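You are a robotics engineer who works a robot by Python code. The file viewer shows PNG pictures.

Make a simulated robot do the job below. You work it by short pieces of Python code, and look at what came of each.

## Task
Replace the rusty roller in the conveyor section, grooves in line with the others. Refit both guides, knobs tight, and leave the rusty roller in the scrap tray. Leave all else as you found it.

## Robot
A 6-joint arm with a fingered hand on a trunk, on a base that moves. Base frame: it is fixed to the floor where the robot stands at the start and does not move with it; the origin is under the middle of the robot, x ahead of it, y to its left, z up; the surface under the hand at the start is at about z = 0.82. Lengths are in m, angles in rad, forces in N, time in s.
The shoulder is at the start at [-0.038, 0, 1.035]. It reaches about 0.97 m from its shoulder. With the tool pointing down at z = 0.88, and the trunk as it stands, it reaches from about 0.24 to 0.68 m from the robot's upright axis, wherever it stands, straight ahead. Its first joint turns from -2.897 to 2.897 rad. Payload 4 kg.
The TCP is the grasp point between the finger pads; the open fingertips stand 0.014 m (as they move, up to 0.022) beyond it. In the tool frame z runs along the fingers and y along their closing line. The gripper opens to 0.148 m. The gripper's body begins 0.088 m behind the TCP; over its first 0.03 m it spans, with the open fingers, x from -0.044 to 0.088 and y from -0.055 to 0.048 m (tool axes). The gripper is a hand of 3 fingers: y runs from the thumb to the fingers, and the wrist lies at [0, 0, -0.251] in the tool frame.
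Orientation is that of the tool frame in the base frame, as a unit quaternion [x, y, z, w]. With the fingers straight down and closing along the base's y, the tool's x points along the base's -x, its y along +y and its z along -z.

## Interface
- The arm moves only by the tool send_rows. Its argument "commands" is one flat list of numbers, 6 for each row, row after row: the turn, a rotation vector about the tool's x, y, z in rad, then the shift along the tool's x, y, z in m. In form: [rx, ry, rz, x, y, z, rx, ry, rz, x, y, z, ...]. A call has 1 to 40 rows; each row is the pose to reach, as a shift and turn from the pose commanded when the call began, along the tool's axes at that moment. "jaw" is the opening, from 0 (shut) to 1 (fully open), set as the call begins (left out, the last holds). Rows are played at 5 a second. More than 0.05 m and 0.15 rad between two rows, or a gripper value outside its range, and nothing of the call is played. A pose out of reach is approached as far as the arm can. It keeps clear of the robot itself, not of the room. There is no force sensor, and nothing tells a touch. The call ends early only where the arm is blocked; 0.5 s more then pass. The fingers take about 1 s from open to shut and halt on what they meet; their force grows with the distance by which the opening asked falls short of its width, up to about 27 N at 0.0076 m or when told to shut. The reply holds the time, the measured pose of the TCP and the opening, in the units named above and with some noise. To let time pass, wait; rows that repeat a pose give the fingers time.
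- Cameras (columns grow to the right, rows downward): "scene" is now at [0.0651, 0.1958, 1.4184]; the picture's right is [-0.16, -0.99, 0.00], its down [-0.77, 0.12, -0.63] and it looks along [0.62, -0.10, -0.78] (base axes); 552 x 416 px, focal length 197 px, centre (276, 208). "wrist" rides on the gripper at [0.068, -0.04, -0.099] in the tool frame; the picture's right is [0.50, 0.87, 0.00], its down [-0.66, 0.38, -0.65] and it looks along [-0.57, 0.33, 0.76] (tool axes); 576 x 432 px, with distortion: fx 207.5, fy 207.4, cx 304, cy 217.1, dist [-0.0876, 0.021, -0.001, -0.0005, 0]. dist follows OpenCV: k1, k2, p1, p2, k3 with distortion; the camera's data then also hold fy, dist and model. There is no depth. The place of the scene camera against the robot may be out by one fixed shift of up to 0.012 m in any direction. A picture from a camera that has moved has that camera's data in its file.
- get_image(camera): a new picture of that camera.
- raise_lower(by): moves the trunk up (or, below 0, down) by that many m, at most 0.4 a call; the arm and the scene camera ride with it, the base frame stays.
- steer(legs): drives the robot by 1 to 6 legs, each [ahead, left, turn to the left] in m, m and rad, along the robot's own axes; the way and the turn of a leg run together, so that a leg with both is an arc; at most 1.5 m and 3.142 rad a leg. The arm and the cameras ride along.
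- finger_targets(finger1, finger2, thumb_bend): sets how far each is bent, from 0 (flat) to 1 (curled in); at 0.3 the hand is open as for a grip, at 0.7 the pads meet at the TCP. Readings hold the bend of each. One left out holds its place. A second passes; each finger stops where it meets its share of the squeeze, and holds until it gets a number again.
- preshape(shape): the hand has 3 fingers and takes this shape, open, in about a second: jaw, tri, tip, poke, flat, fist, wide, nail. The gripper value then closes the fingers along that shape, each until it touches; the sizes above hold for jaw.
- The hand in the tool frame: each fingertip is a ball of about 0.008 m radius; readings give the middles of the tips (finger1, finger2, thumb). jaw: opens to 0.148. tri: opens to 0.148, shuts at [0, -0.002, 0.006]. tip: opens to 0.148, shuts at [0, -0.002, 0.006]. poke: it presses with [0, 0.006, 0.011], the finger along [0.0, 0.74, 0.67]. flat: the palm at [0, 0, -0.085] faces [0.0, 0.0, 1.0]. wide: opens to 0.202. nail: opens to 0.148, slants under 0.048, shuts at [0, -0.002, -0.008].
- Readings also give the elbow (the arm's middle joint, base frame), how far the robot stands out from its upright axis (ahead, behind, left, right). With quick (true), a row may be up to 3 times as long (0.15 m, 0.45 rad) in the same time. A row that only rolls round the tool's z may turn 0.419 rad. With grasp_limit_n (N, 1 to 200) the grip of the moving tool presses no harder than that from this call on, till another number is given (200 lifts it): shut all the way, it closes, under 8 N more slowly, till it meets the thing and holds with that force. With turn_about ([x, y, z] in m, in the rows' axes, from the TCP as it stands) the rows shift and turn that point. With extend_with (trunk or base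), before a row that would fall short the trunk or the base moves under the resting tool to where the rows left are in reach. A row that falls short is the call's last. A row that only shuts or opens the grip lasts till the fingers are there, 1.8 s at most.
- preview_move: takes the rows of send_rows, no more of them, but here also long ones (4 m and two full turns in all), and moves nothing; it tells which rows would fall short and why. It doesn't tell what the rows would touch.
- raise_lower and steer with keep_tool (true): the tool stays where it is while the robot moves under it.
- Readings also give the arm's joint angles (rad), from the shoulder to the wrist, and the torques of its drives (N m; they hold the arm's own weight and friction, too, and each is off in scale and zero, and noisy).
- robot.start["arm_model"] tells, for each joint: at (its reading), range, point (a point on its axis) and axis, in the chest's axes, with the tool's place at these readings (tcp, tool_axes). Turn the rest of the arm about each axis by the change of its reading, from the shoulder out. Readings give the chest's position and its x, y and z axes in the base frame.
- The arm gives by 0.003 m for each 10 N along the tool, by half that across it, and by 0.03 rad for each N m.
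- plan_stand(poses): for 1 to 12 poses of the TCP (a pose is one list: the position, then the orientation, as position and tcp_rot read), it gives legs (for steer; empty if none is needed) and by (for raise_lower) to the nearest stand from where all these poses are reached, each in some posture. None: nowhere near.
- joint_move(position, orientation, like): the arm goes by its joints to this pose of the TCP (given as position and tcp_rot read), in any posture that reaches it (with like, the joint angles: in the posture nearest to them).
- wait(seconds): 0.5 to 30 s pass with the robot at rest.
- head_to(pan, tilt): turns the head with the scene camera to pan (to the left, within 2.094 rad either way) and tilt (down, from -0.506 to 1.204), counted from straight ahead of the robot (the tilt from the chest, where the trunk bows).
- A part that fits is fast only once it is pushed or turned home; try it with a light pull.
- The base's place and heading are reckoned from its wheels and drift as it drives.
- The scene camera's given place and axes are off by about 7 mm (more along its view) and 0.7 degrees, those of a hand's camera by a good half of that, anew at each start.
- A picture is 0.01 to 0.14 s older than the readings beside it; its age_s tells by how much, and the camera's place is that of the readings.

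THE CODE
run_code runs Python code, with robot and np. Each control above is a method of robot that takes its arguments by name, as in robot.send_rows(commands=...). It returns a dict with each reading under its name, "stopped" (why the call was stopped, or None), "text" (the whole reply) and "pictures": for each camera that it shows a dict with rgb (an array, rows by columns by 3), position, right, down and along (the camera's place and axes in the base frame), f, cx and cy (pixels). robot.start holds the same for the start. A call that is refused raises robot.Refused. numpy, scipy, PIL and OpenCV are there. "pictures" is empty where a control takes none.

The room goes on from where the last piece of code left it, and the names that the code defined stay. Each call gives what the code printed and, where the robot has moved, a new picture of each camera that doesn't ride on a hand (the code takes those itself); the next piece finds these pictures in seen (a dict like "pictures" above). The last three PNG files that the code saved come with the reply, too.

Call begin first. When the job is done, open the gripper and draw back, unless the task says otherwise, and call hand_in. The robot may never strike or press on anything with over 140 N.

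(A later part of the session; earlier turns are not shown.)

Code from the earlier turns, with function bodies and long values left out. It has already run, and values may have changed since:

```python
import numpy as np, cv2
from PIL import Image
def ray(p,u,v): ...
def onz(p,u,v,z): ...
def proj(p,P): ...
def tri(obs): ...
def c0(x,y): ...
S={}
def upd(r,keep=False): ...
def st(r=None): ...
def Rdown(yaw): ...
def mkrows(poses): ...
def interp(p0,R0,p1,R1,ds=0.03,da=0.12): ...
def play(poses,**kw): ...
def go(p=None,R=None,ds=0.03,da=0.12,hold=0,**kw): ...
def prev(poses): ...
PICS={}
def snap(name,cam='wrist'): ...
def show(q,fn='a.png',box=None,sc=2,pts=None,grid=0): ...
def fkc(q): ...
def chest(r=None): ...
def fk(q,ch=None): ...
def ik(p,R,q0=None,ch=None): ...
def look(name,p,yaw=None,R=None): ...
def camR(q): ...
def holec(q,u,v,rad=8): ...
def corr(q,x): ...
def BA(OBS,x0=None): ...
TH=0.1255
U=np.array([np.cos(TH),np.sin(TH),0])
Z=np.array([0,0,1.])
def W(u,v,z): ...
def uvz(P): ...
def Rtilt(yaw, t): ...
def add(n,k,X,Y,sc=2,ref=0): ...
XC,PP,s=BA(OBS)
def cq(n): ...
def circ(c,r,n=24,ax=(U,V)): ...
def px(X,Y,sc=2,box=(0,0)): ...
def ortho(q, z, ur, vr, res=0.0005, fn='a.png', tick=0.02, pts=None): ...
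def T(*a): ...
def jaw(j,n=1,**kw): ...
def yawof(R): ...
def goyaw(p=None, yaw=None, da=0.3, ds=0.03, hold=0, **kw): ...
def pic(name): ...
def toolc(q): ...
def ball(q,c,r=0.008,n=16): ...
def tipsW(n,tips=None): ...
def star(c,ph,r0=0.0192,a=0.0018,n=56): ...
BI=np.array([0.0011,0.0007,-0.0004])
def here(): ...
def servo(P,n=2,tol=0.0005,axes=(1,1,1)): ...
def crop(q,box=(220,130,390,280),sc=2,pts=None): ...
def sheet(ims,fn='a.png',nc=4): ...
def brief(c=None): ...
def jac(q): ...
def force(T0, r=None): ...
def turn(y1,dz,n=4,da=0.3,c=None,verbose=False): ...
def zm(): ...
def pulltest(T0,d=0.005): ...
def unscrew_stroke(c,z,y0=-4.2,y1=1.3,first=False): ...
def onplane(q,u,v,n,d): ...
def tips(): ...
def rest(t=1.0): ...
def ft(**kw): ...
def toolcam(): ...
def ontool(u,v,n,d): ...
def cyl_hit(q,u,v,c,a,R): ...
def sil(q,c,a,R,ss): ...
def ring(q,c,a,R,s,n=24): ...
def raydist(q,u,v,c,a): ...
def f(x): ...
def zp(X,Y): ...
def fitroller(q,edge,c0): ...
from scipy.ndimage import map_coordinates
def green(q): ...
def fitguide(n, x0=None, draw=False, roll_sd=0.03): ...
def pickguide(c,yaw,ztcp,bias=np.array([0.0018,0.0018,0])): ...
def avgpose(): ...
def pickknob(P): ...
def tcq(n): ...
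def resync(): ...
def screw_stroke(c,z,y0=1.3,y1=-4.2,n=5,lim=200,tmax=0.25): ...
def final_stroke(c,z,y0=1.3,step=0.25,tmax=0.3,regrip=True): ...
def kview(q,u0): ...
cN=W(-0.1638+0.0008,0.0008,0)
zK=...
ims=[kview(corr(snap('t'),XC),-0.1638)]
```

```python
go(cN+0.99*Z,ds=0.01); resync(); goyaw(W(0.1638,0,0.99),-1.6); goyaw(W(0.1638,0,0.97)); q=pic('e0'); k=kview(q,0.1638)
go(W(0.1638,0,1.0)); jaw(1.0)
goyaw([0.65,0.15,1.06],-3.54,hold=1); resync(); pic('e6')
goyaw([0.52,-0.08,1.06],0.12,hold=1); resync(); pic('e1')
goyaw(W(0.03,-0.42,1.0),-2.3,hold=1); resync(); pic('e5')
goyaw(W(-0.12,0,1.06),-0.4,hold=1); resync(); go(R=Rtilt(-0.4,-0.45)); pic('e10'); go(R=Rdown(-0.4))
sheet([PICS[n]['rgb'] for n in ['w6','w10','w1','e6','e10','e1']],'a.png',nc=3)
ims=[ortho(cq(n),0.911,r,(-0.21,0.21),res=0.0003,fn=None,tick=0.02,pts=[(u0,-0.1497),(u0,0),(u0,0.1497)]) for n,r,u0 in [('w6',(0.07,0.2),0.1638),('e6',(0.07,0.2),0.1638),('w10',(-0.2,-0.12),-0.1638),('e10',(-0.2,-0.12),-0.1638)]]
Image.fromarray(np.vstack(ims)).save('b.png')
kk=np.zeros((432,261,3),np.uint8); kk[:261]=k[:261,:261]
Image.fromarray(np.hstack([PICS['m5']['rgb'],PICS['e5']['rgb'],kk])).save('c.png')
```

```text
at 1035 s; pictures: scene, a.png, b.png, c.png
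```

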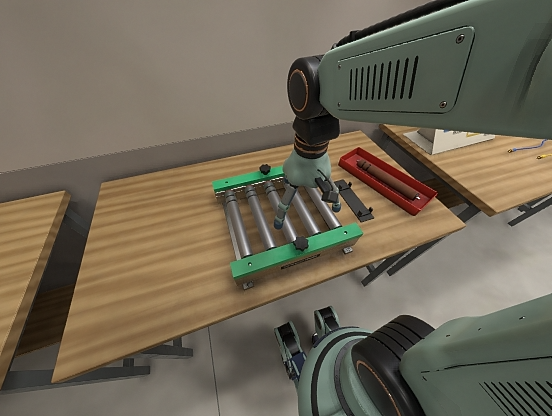

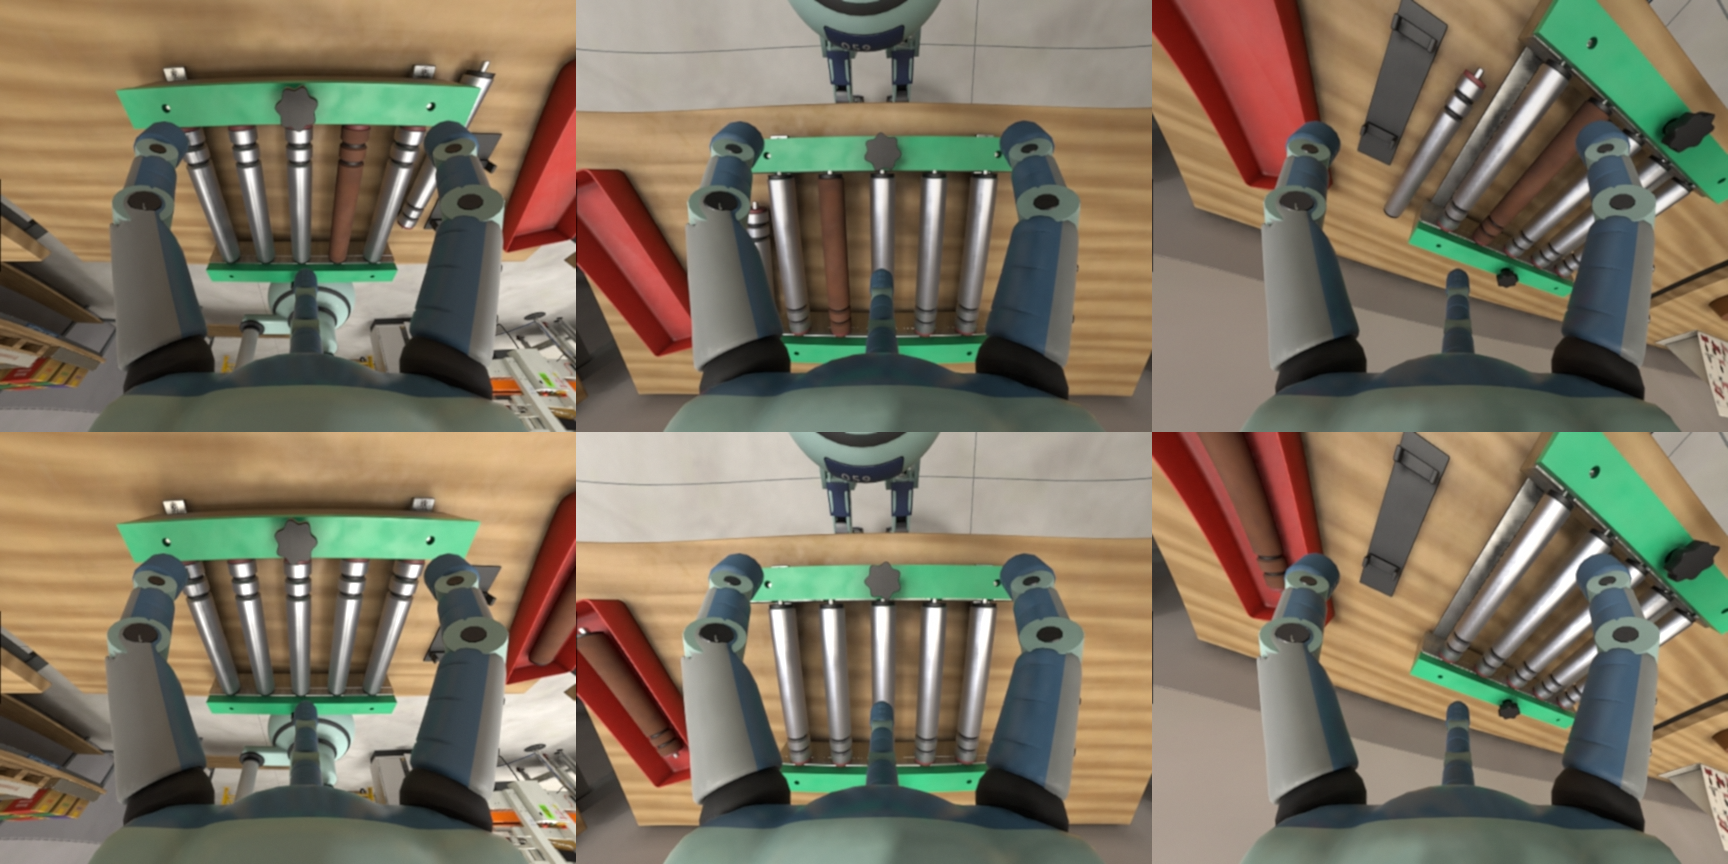

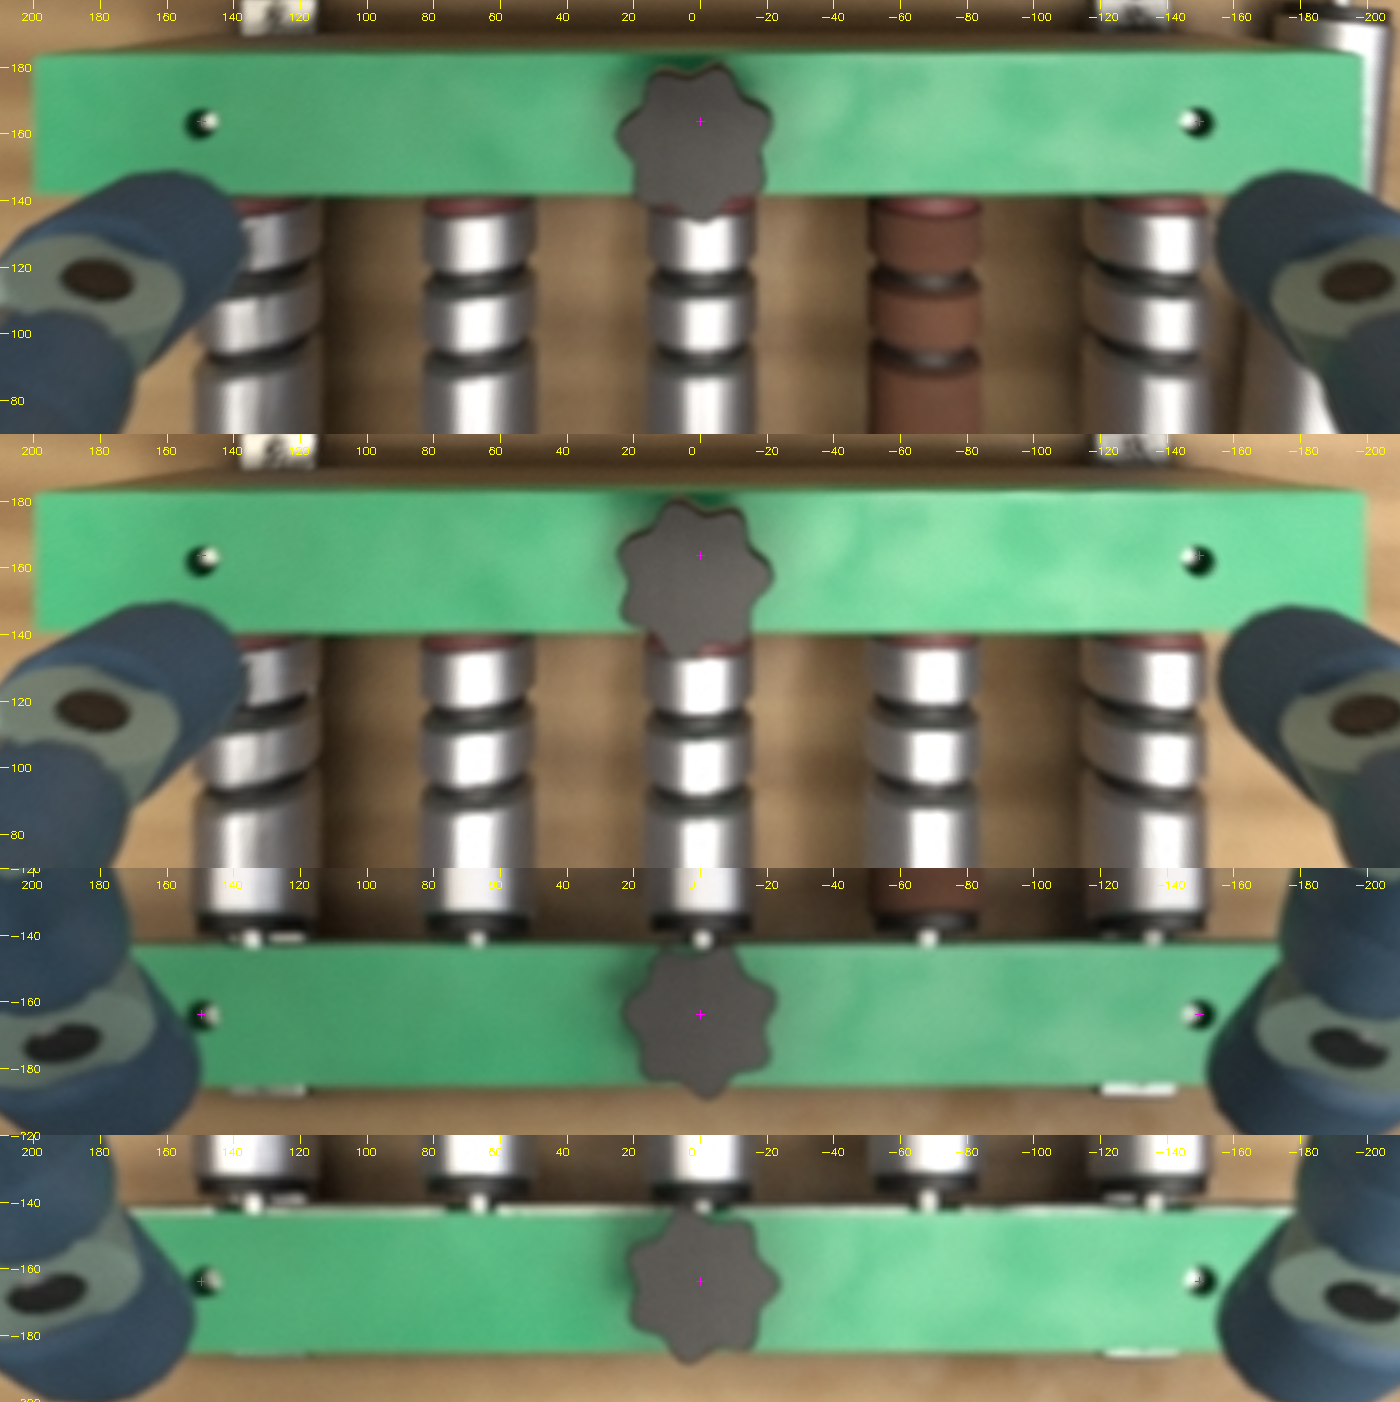

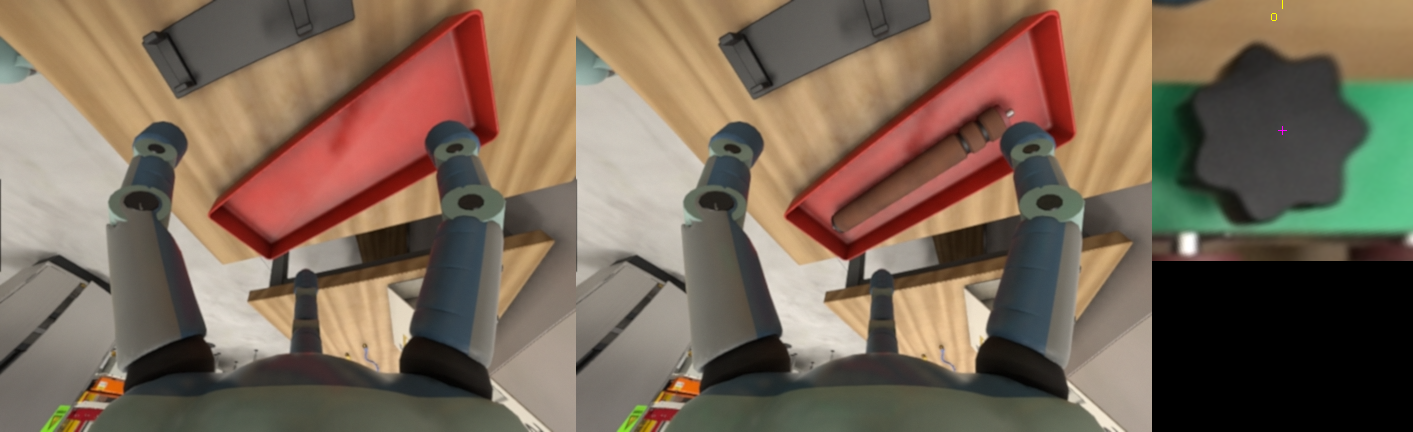

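```python
goyaw(W(0.14,-0.0,0.99),-0.4,hold=1); resync(); q=pic('e11')
o=ortho(q,0.8975,(0.06,0.15),(-0.18,0.18),res=0.00025,fn=None,tick=0.01)
o2=ortho(cq('i4'),0.8975,(0.06,0.15),(-0.18,0.18),res=0.00025,fn=None,tick=0.01)
Image.fromarray(np.vstack([o,o2])).save('a.png')
def grooves(q,v):
    us=np.arange(0.07,0.125,0.0002); P=np.array([W(u,v,0.8795+0.0145) for u in us]); uv=proj(q,P)
    L=map_coordinates(q['rgb'].mean(-1),[uv[:,1],uv[:,0]],order=1); out=[]
    for a,b in [(0.075,0.098),(0.099,0.122)]:
        m=(us>a)&(us<b); w=np.clip(np.percentile(L[m],60)*0.8-L[m],0,None); out.append(round(float((w*us[m]).sum()/w.sum()*1000),1))
    return out
for n in ['e11','i4','m2']: print(n,[(v,grooves(cq(n),v)) for v in ([0.15,0.075,0,-0.075,-0.15] if n=='e11' else [0,-0.075,-0.15])])
```

```text
e11 [(0.15, [85.0, 110.6]), (0.075, [85.1, 110.5]), (0, [83.2, 108.6]), (-0.075, [86.2, 111.6]), (-0.15, [85.5, 113.4])]
i4 [(0, [85.8, 111.4]), (-0.075, [86.7, 112.5]), (-0.15, [86.0, 111.8])]
m2 [(0, [85.2, 110.6]), (-0.075, [83.5, 107.3]), (-0.15, [85.3, 111.0])]
at 1038 s; pictures: scene, a.png
```

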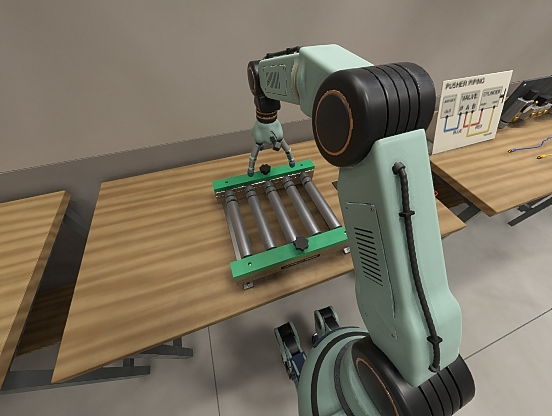

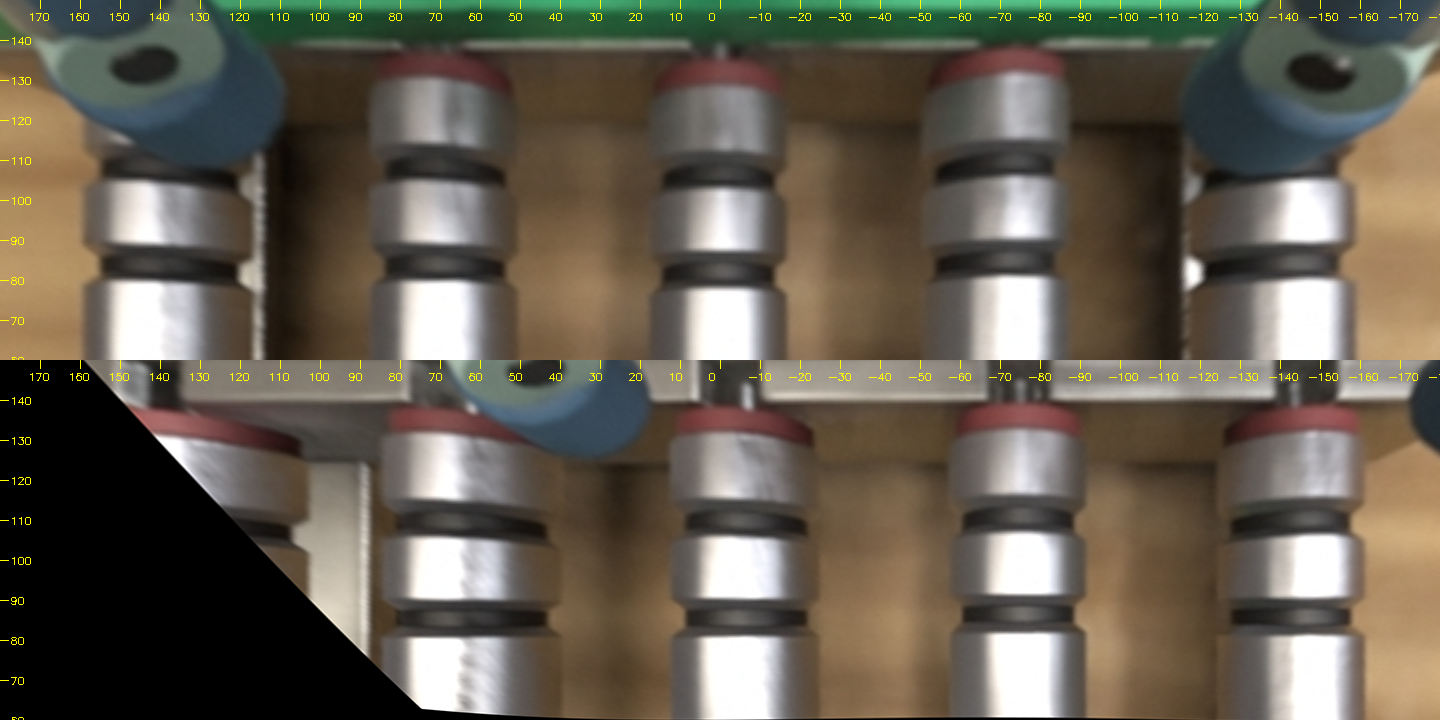

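```python
upd(robot.preshape(shape='jaw'),keep=True)
RM=W(0,0.008,0)+BI
goyaw(RM+0.98*Z,TH,hold=1); resync(); jaw(0.53,grasp_limit_n=10)
go(RM+0.92*Z,ds=0.015,hold=1); T0=S['r']['joint torques']; print(avgpose())
go(RM+0.90*Z,ds=0.005,hold=1); go(RM+0.8845*Z,ds=0.004,hold=1); print(force(T0),avgpose()); T0=S['r']['joint torques']
ft(finger1=0.55,finger2=0.55,thumb_bend=0.53); ft(finger1=0.565,finger2=0.565); ft(thumb_bend=0.64); tips(); print(force(T0),avgpose())
for i in range(3):
    go(S['p']+0.0009*U,hold=1); print(force(T0),avgpose())
ft(thumb_bend=0.53); jaw(0.53,2); go(S['p']+0.04*Z,ds=0.008); go(RM+0.99*Z); jaw(1.0)
goyaw(W(0.14,-0.0,1.0),-0.4,hold=1); resync(); q=pic('e12')
print([(v,grooves(q,v)) for v in [0.15,0.075,0,-0.075,-0.15]])
ortho(q,0.8975,(0.06,0.15),(-0.18,0.18),res=0.00025,fn='a.png',tick=0.01);
```

```text
[0.001  0.0053 0.9202]
[-0.2 -0.   0. ] [0.0008 0.0061 0.8862]
w 0.0427 bend [0.55, 0.55, 0.61] tips [[30.0, 18.5, 5.6], [-29.4, 19.1, 6.4], [-1.3, -29.5, 8.0]]
[-0.5 -0.2  0. ] [0.0009 0.0062 0.8866]
[ 1.2 -1.7  0.3] [0.0022 0.0068 0.886 ]
[ 2.2 -1.7  0.2] [0.0022 0.0068 0.8854]
[ 2.5 -2.2  0.4] [0.0023 0.0068 0.8863]
[(0.15, [86.2, 108.4]), (0.075, [86.3, 111.6]), (0, [85.7, 111.2]), (-0.075, [87.4, 112.7]), (-0.15, [86.6, 118.1])]
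at 1059 s; pictures: scene, a.png
```

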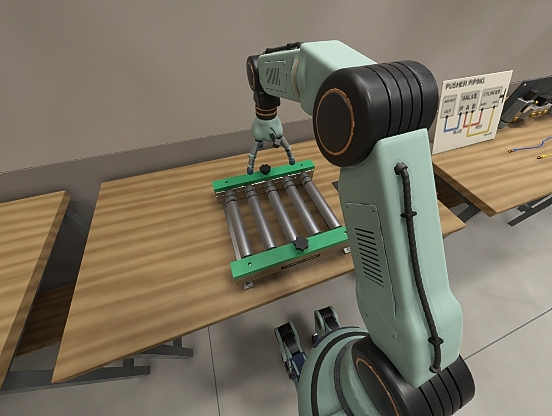

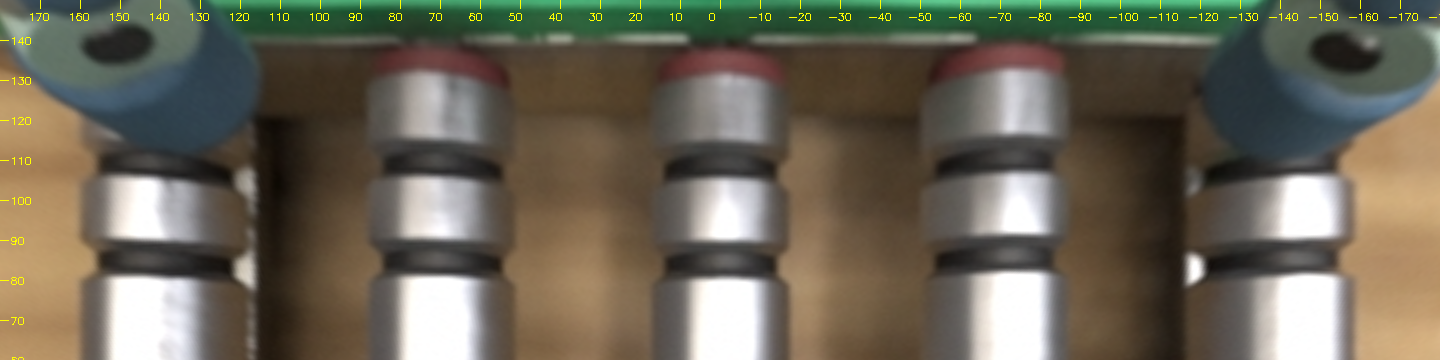

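```python
go(W(0.08,-0.03,1.08)); goyaw(W(-0.2,-0.33,1.13),-0.4); jaw(1.0,grasp_limit_n=200); rest(2); st()
upd(robot.head_to(pan=-0.3,tilt=0.95),keep=True)
q=snap('end','scene')
Image.fromarray(np.vstack([show('s1',None,box=(190,120,480,290),sc=4),show(q,None,box=(190,120,480,290),sc=4)])).save('a.png')
```

```text
dev [ 0.0011 -0.0021  0.005 ] 0.003
t 1066.0 stop None pos [0.3589, -0.2155, 1.1348] q [0.201, 0.98, -0.003, -0.001] w 0.1474 bend [0.3, 0.3, 0.3] 
  J [0.997, -0.079, 0.0, 1.714, 0.152, 1.407, -2.059] T [0.67, -9.17, 0.26, -7.54, -0.08, 0.11, 0.0] base [0.1047, 0.0558, 0.12] trunk [-0.185, 0.131]
at 1067 s; pictures: scene, a.png
```

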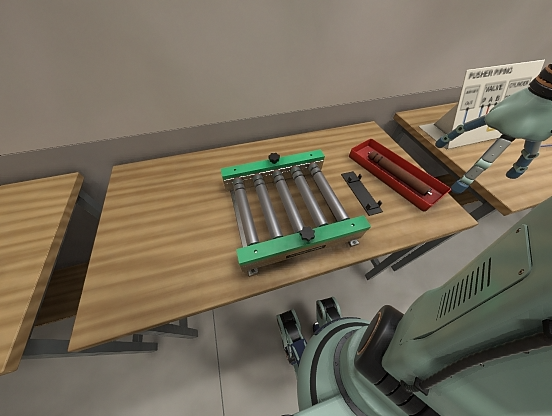

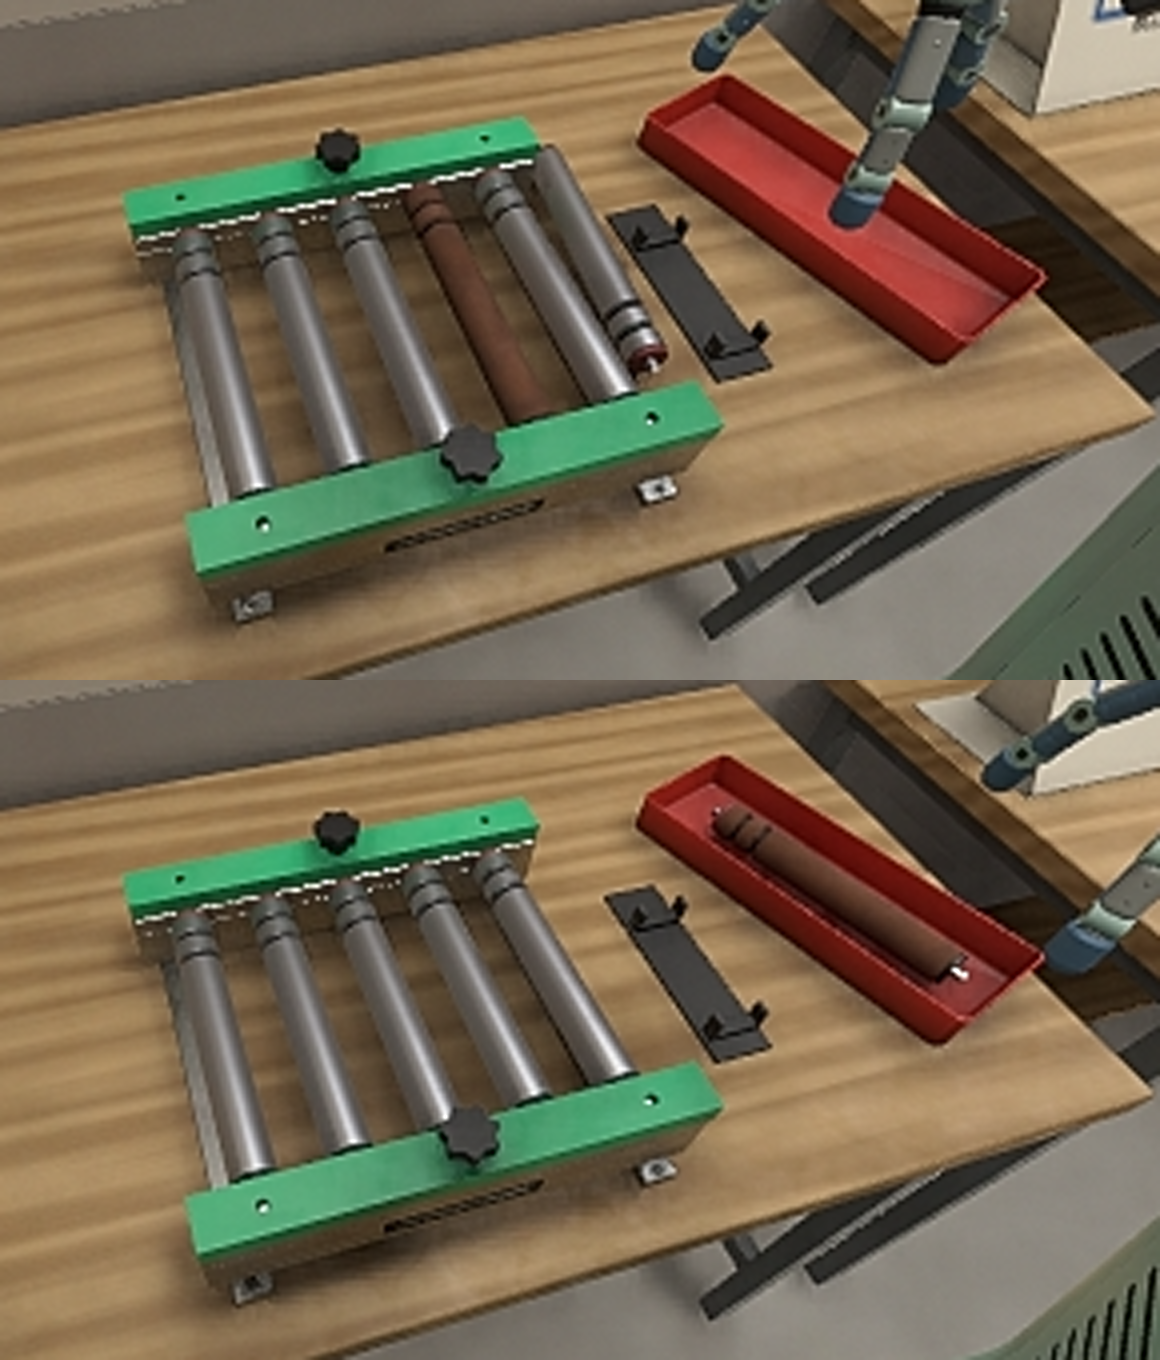

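Request:
hand_in()

```text
Handed in.
```

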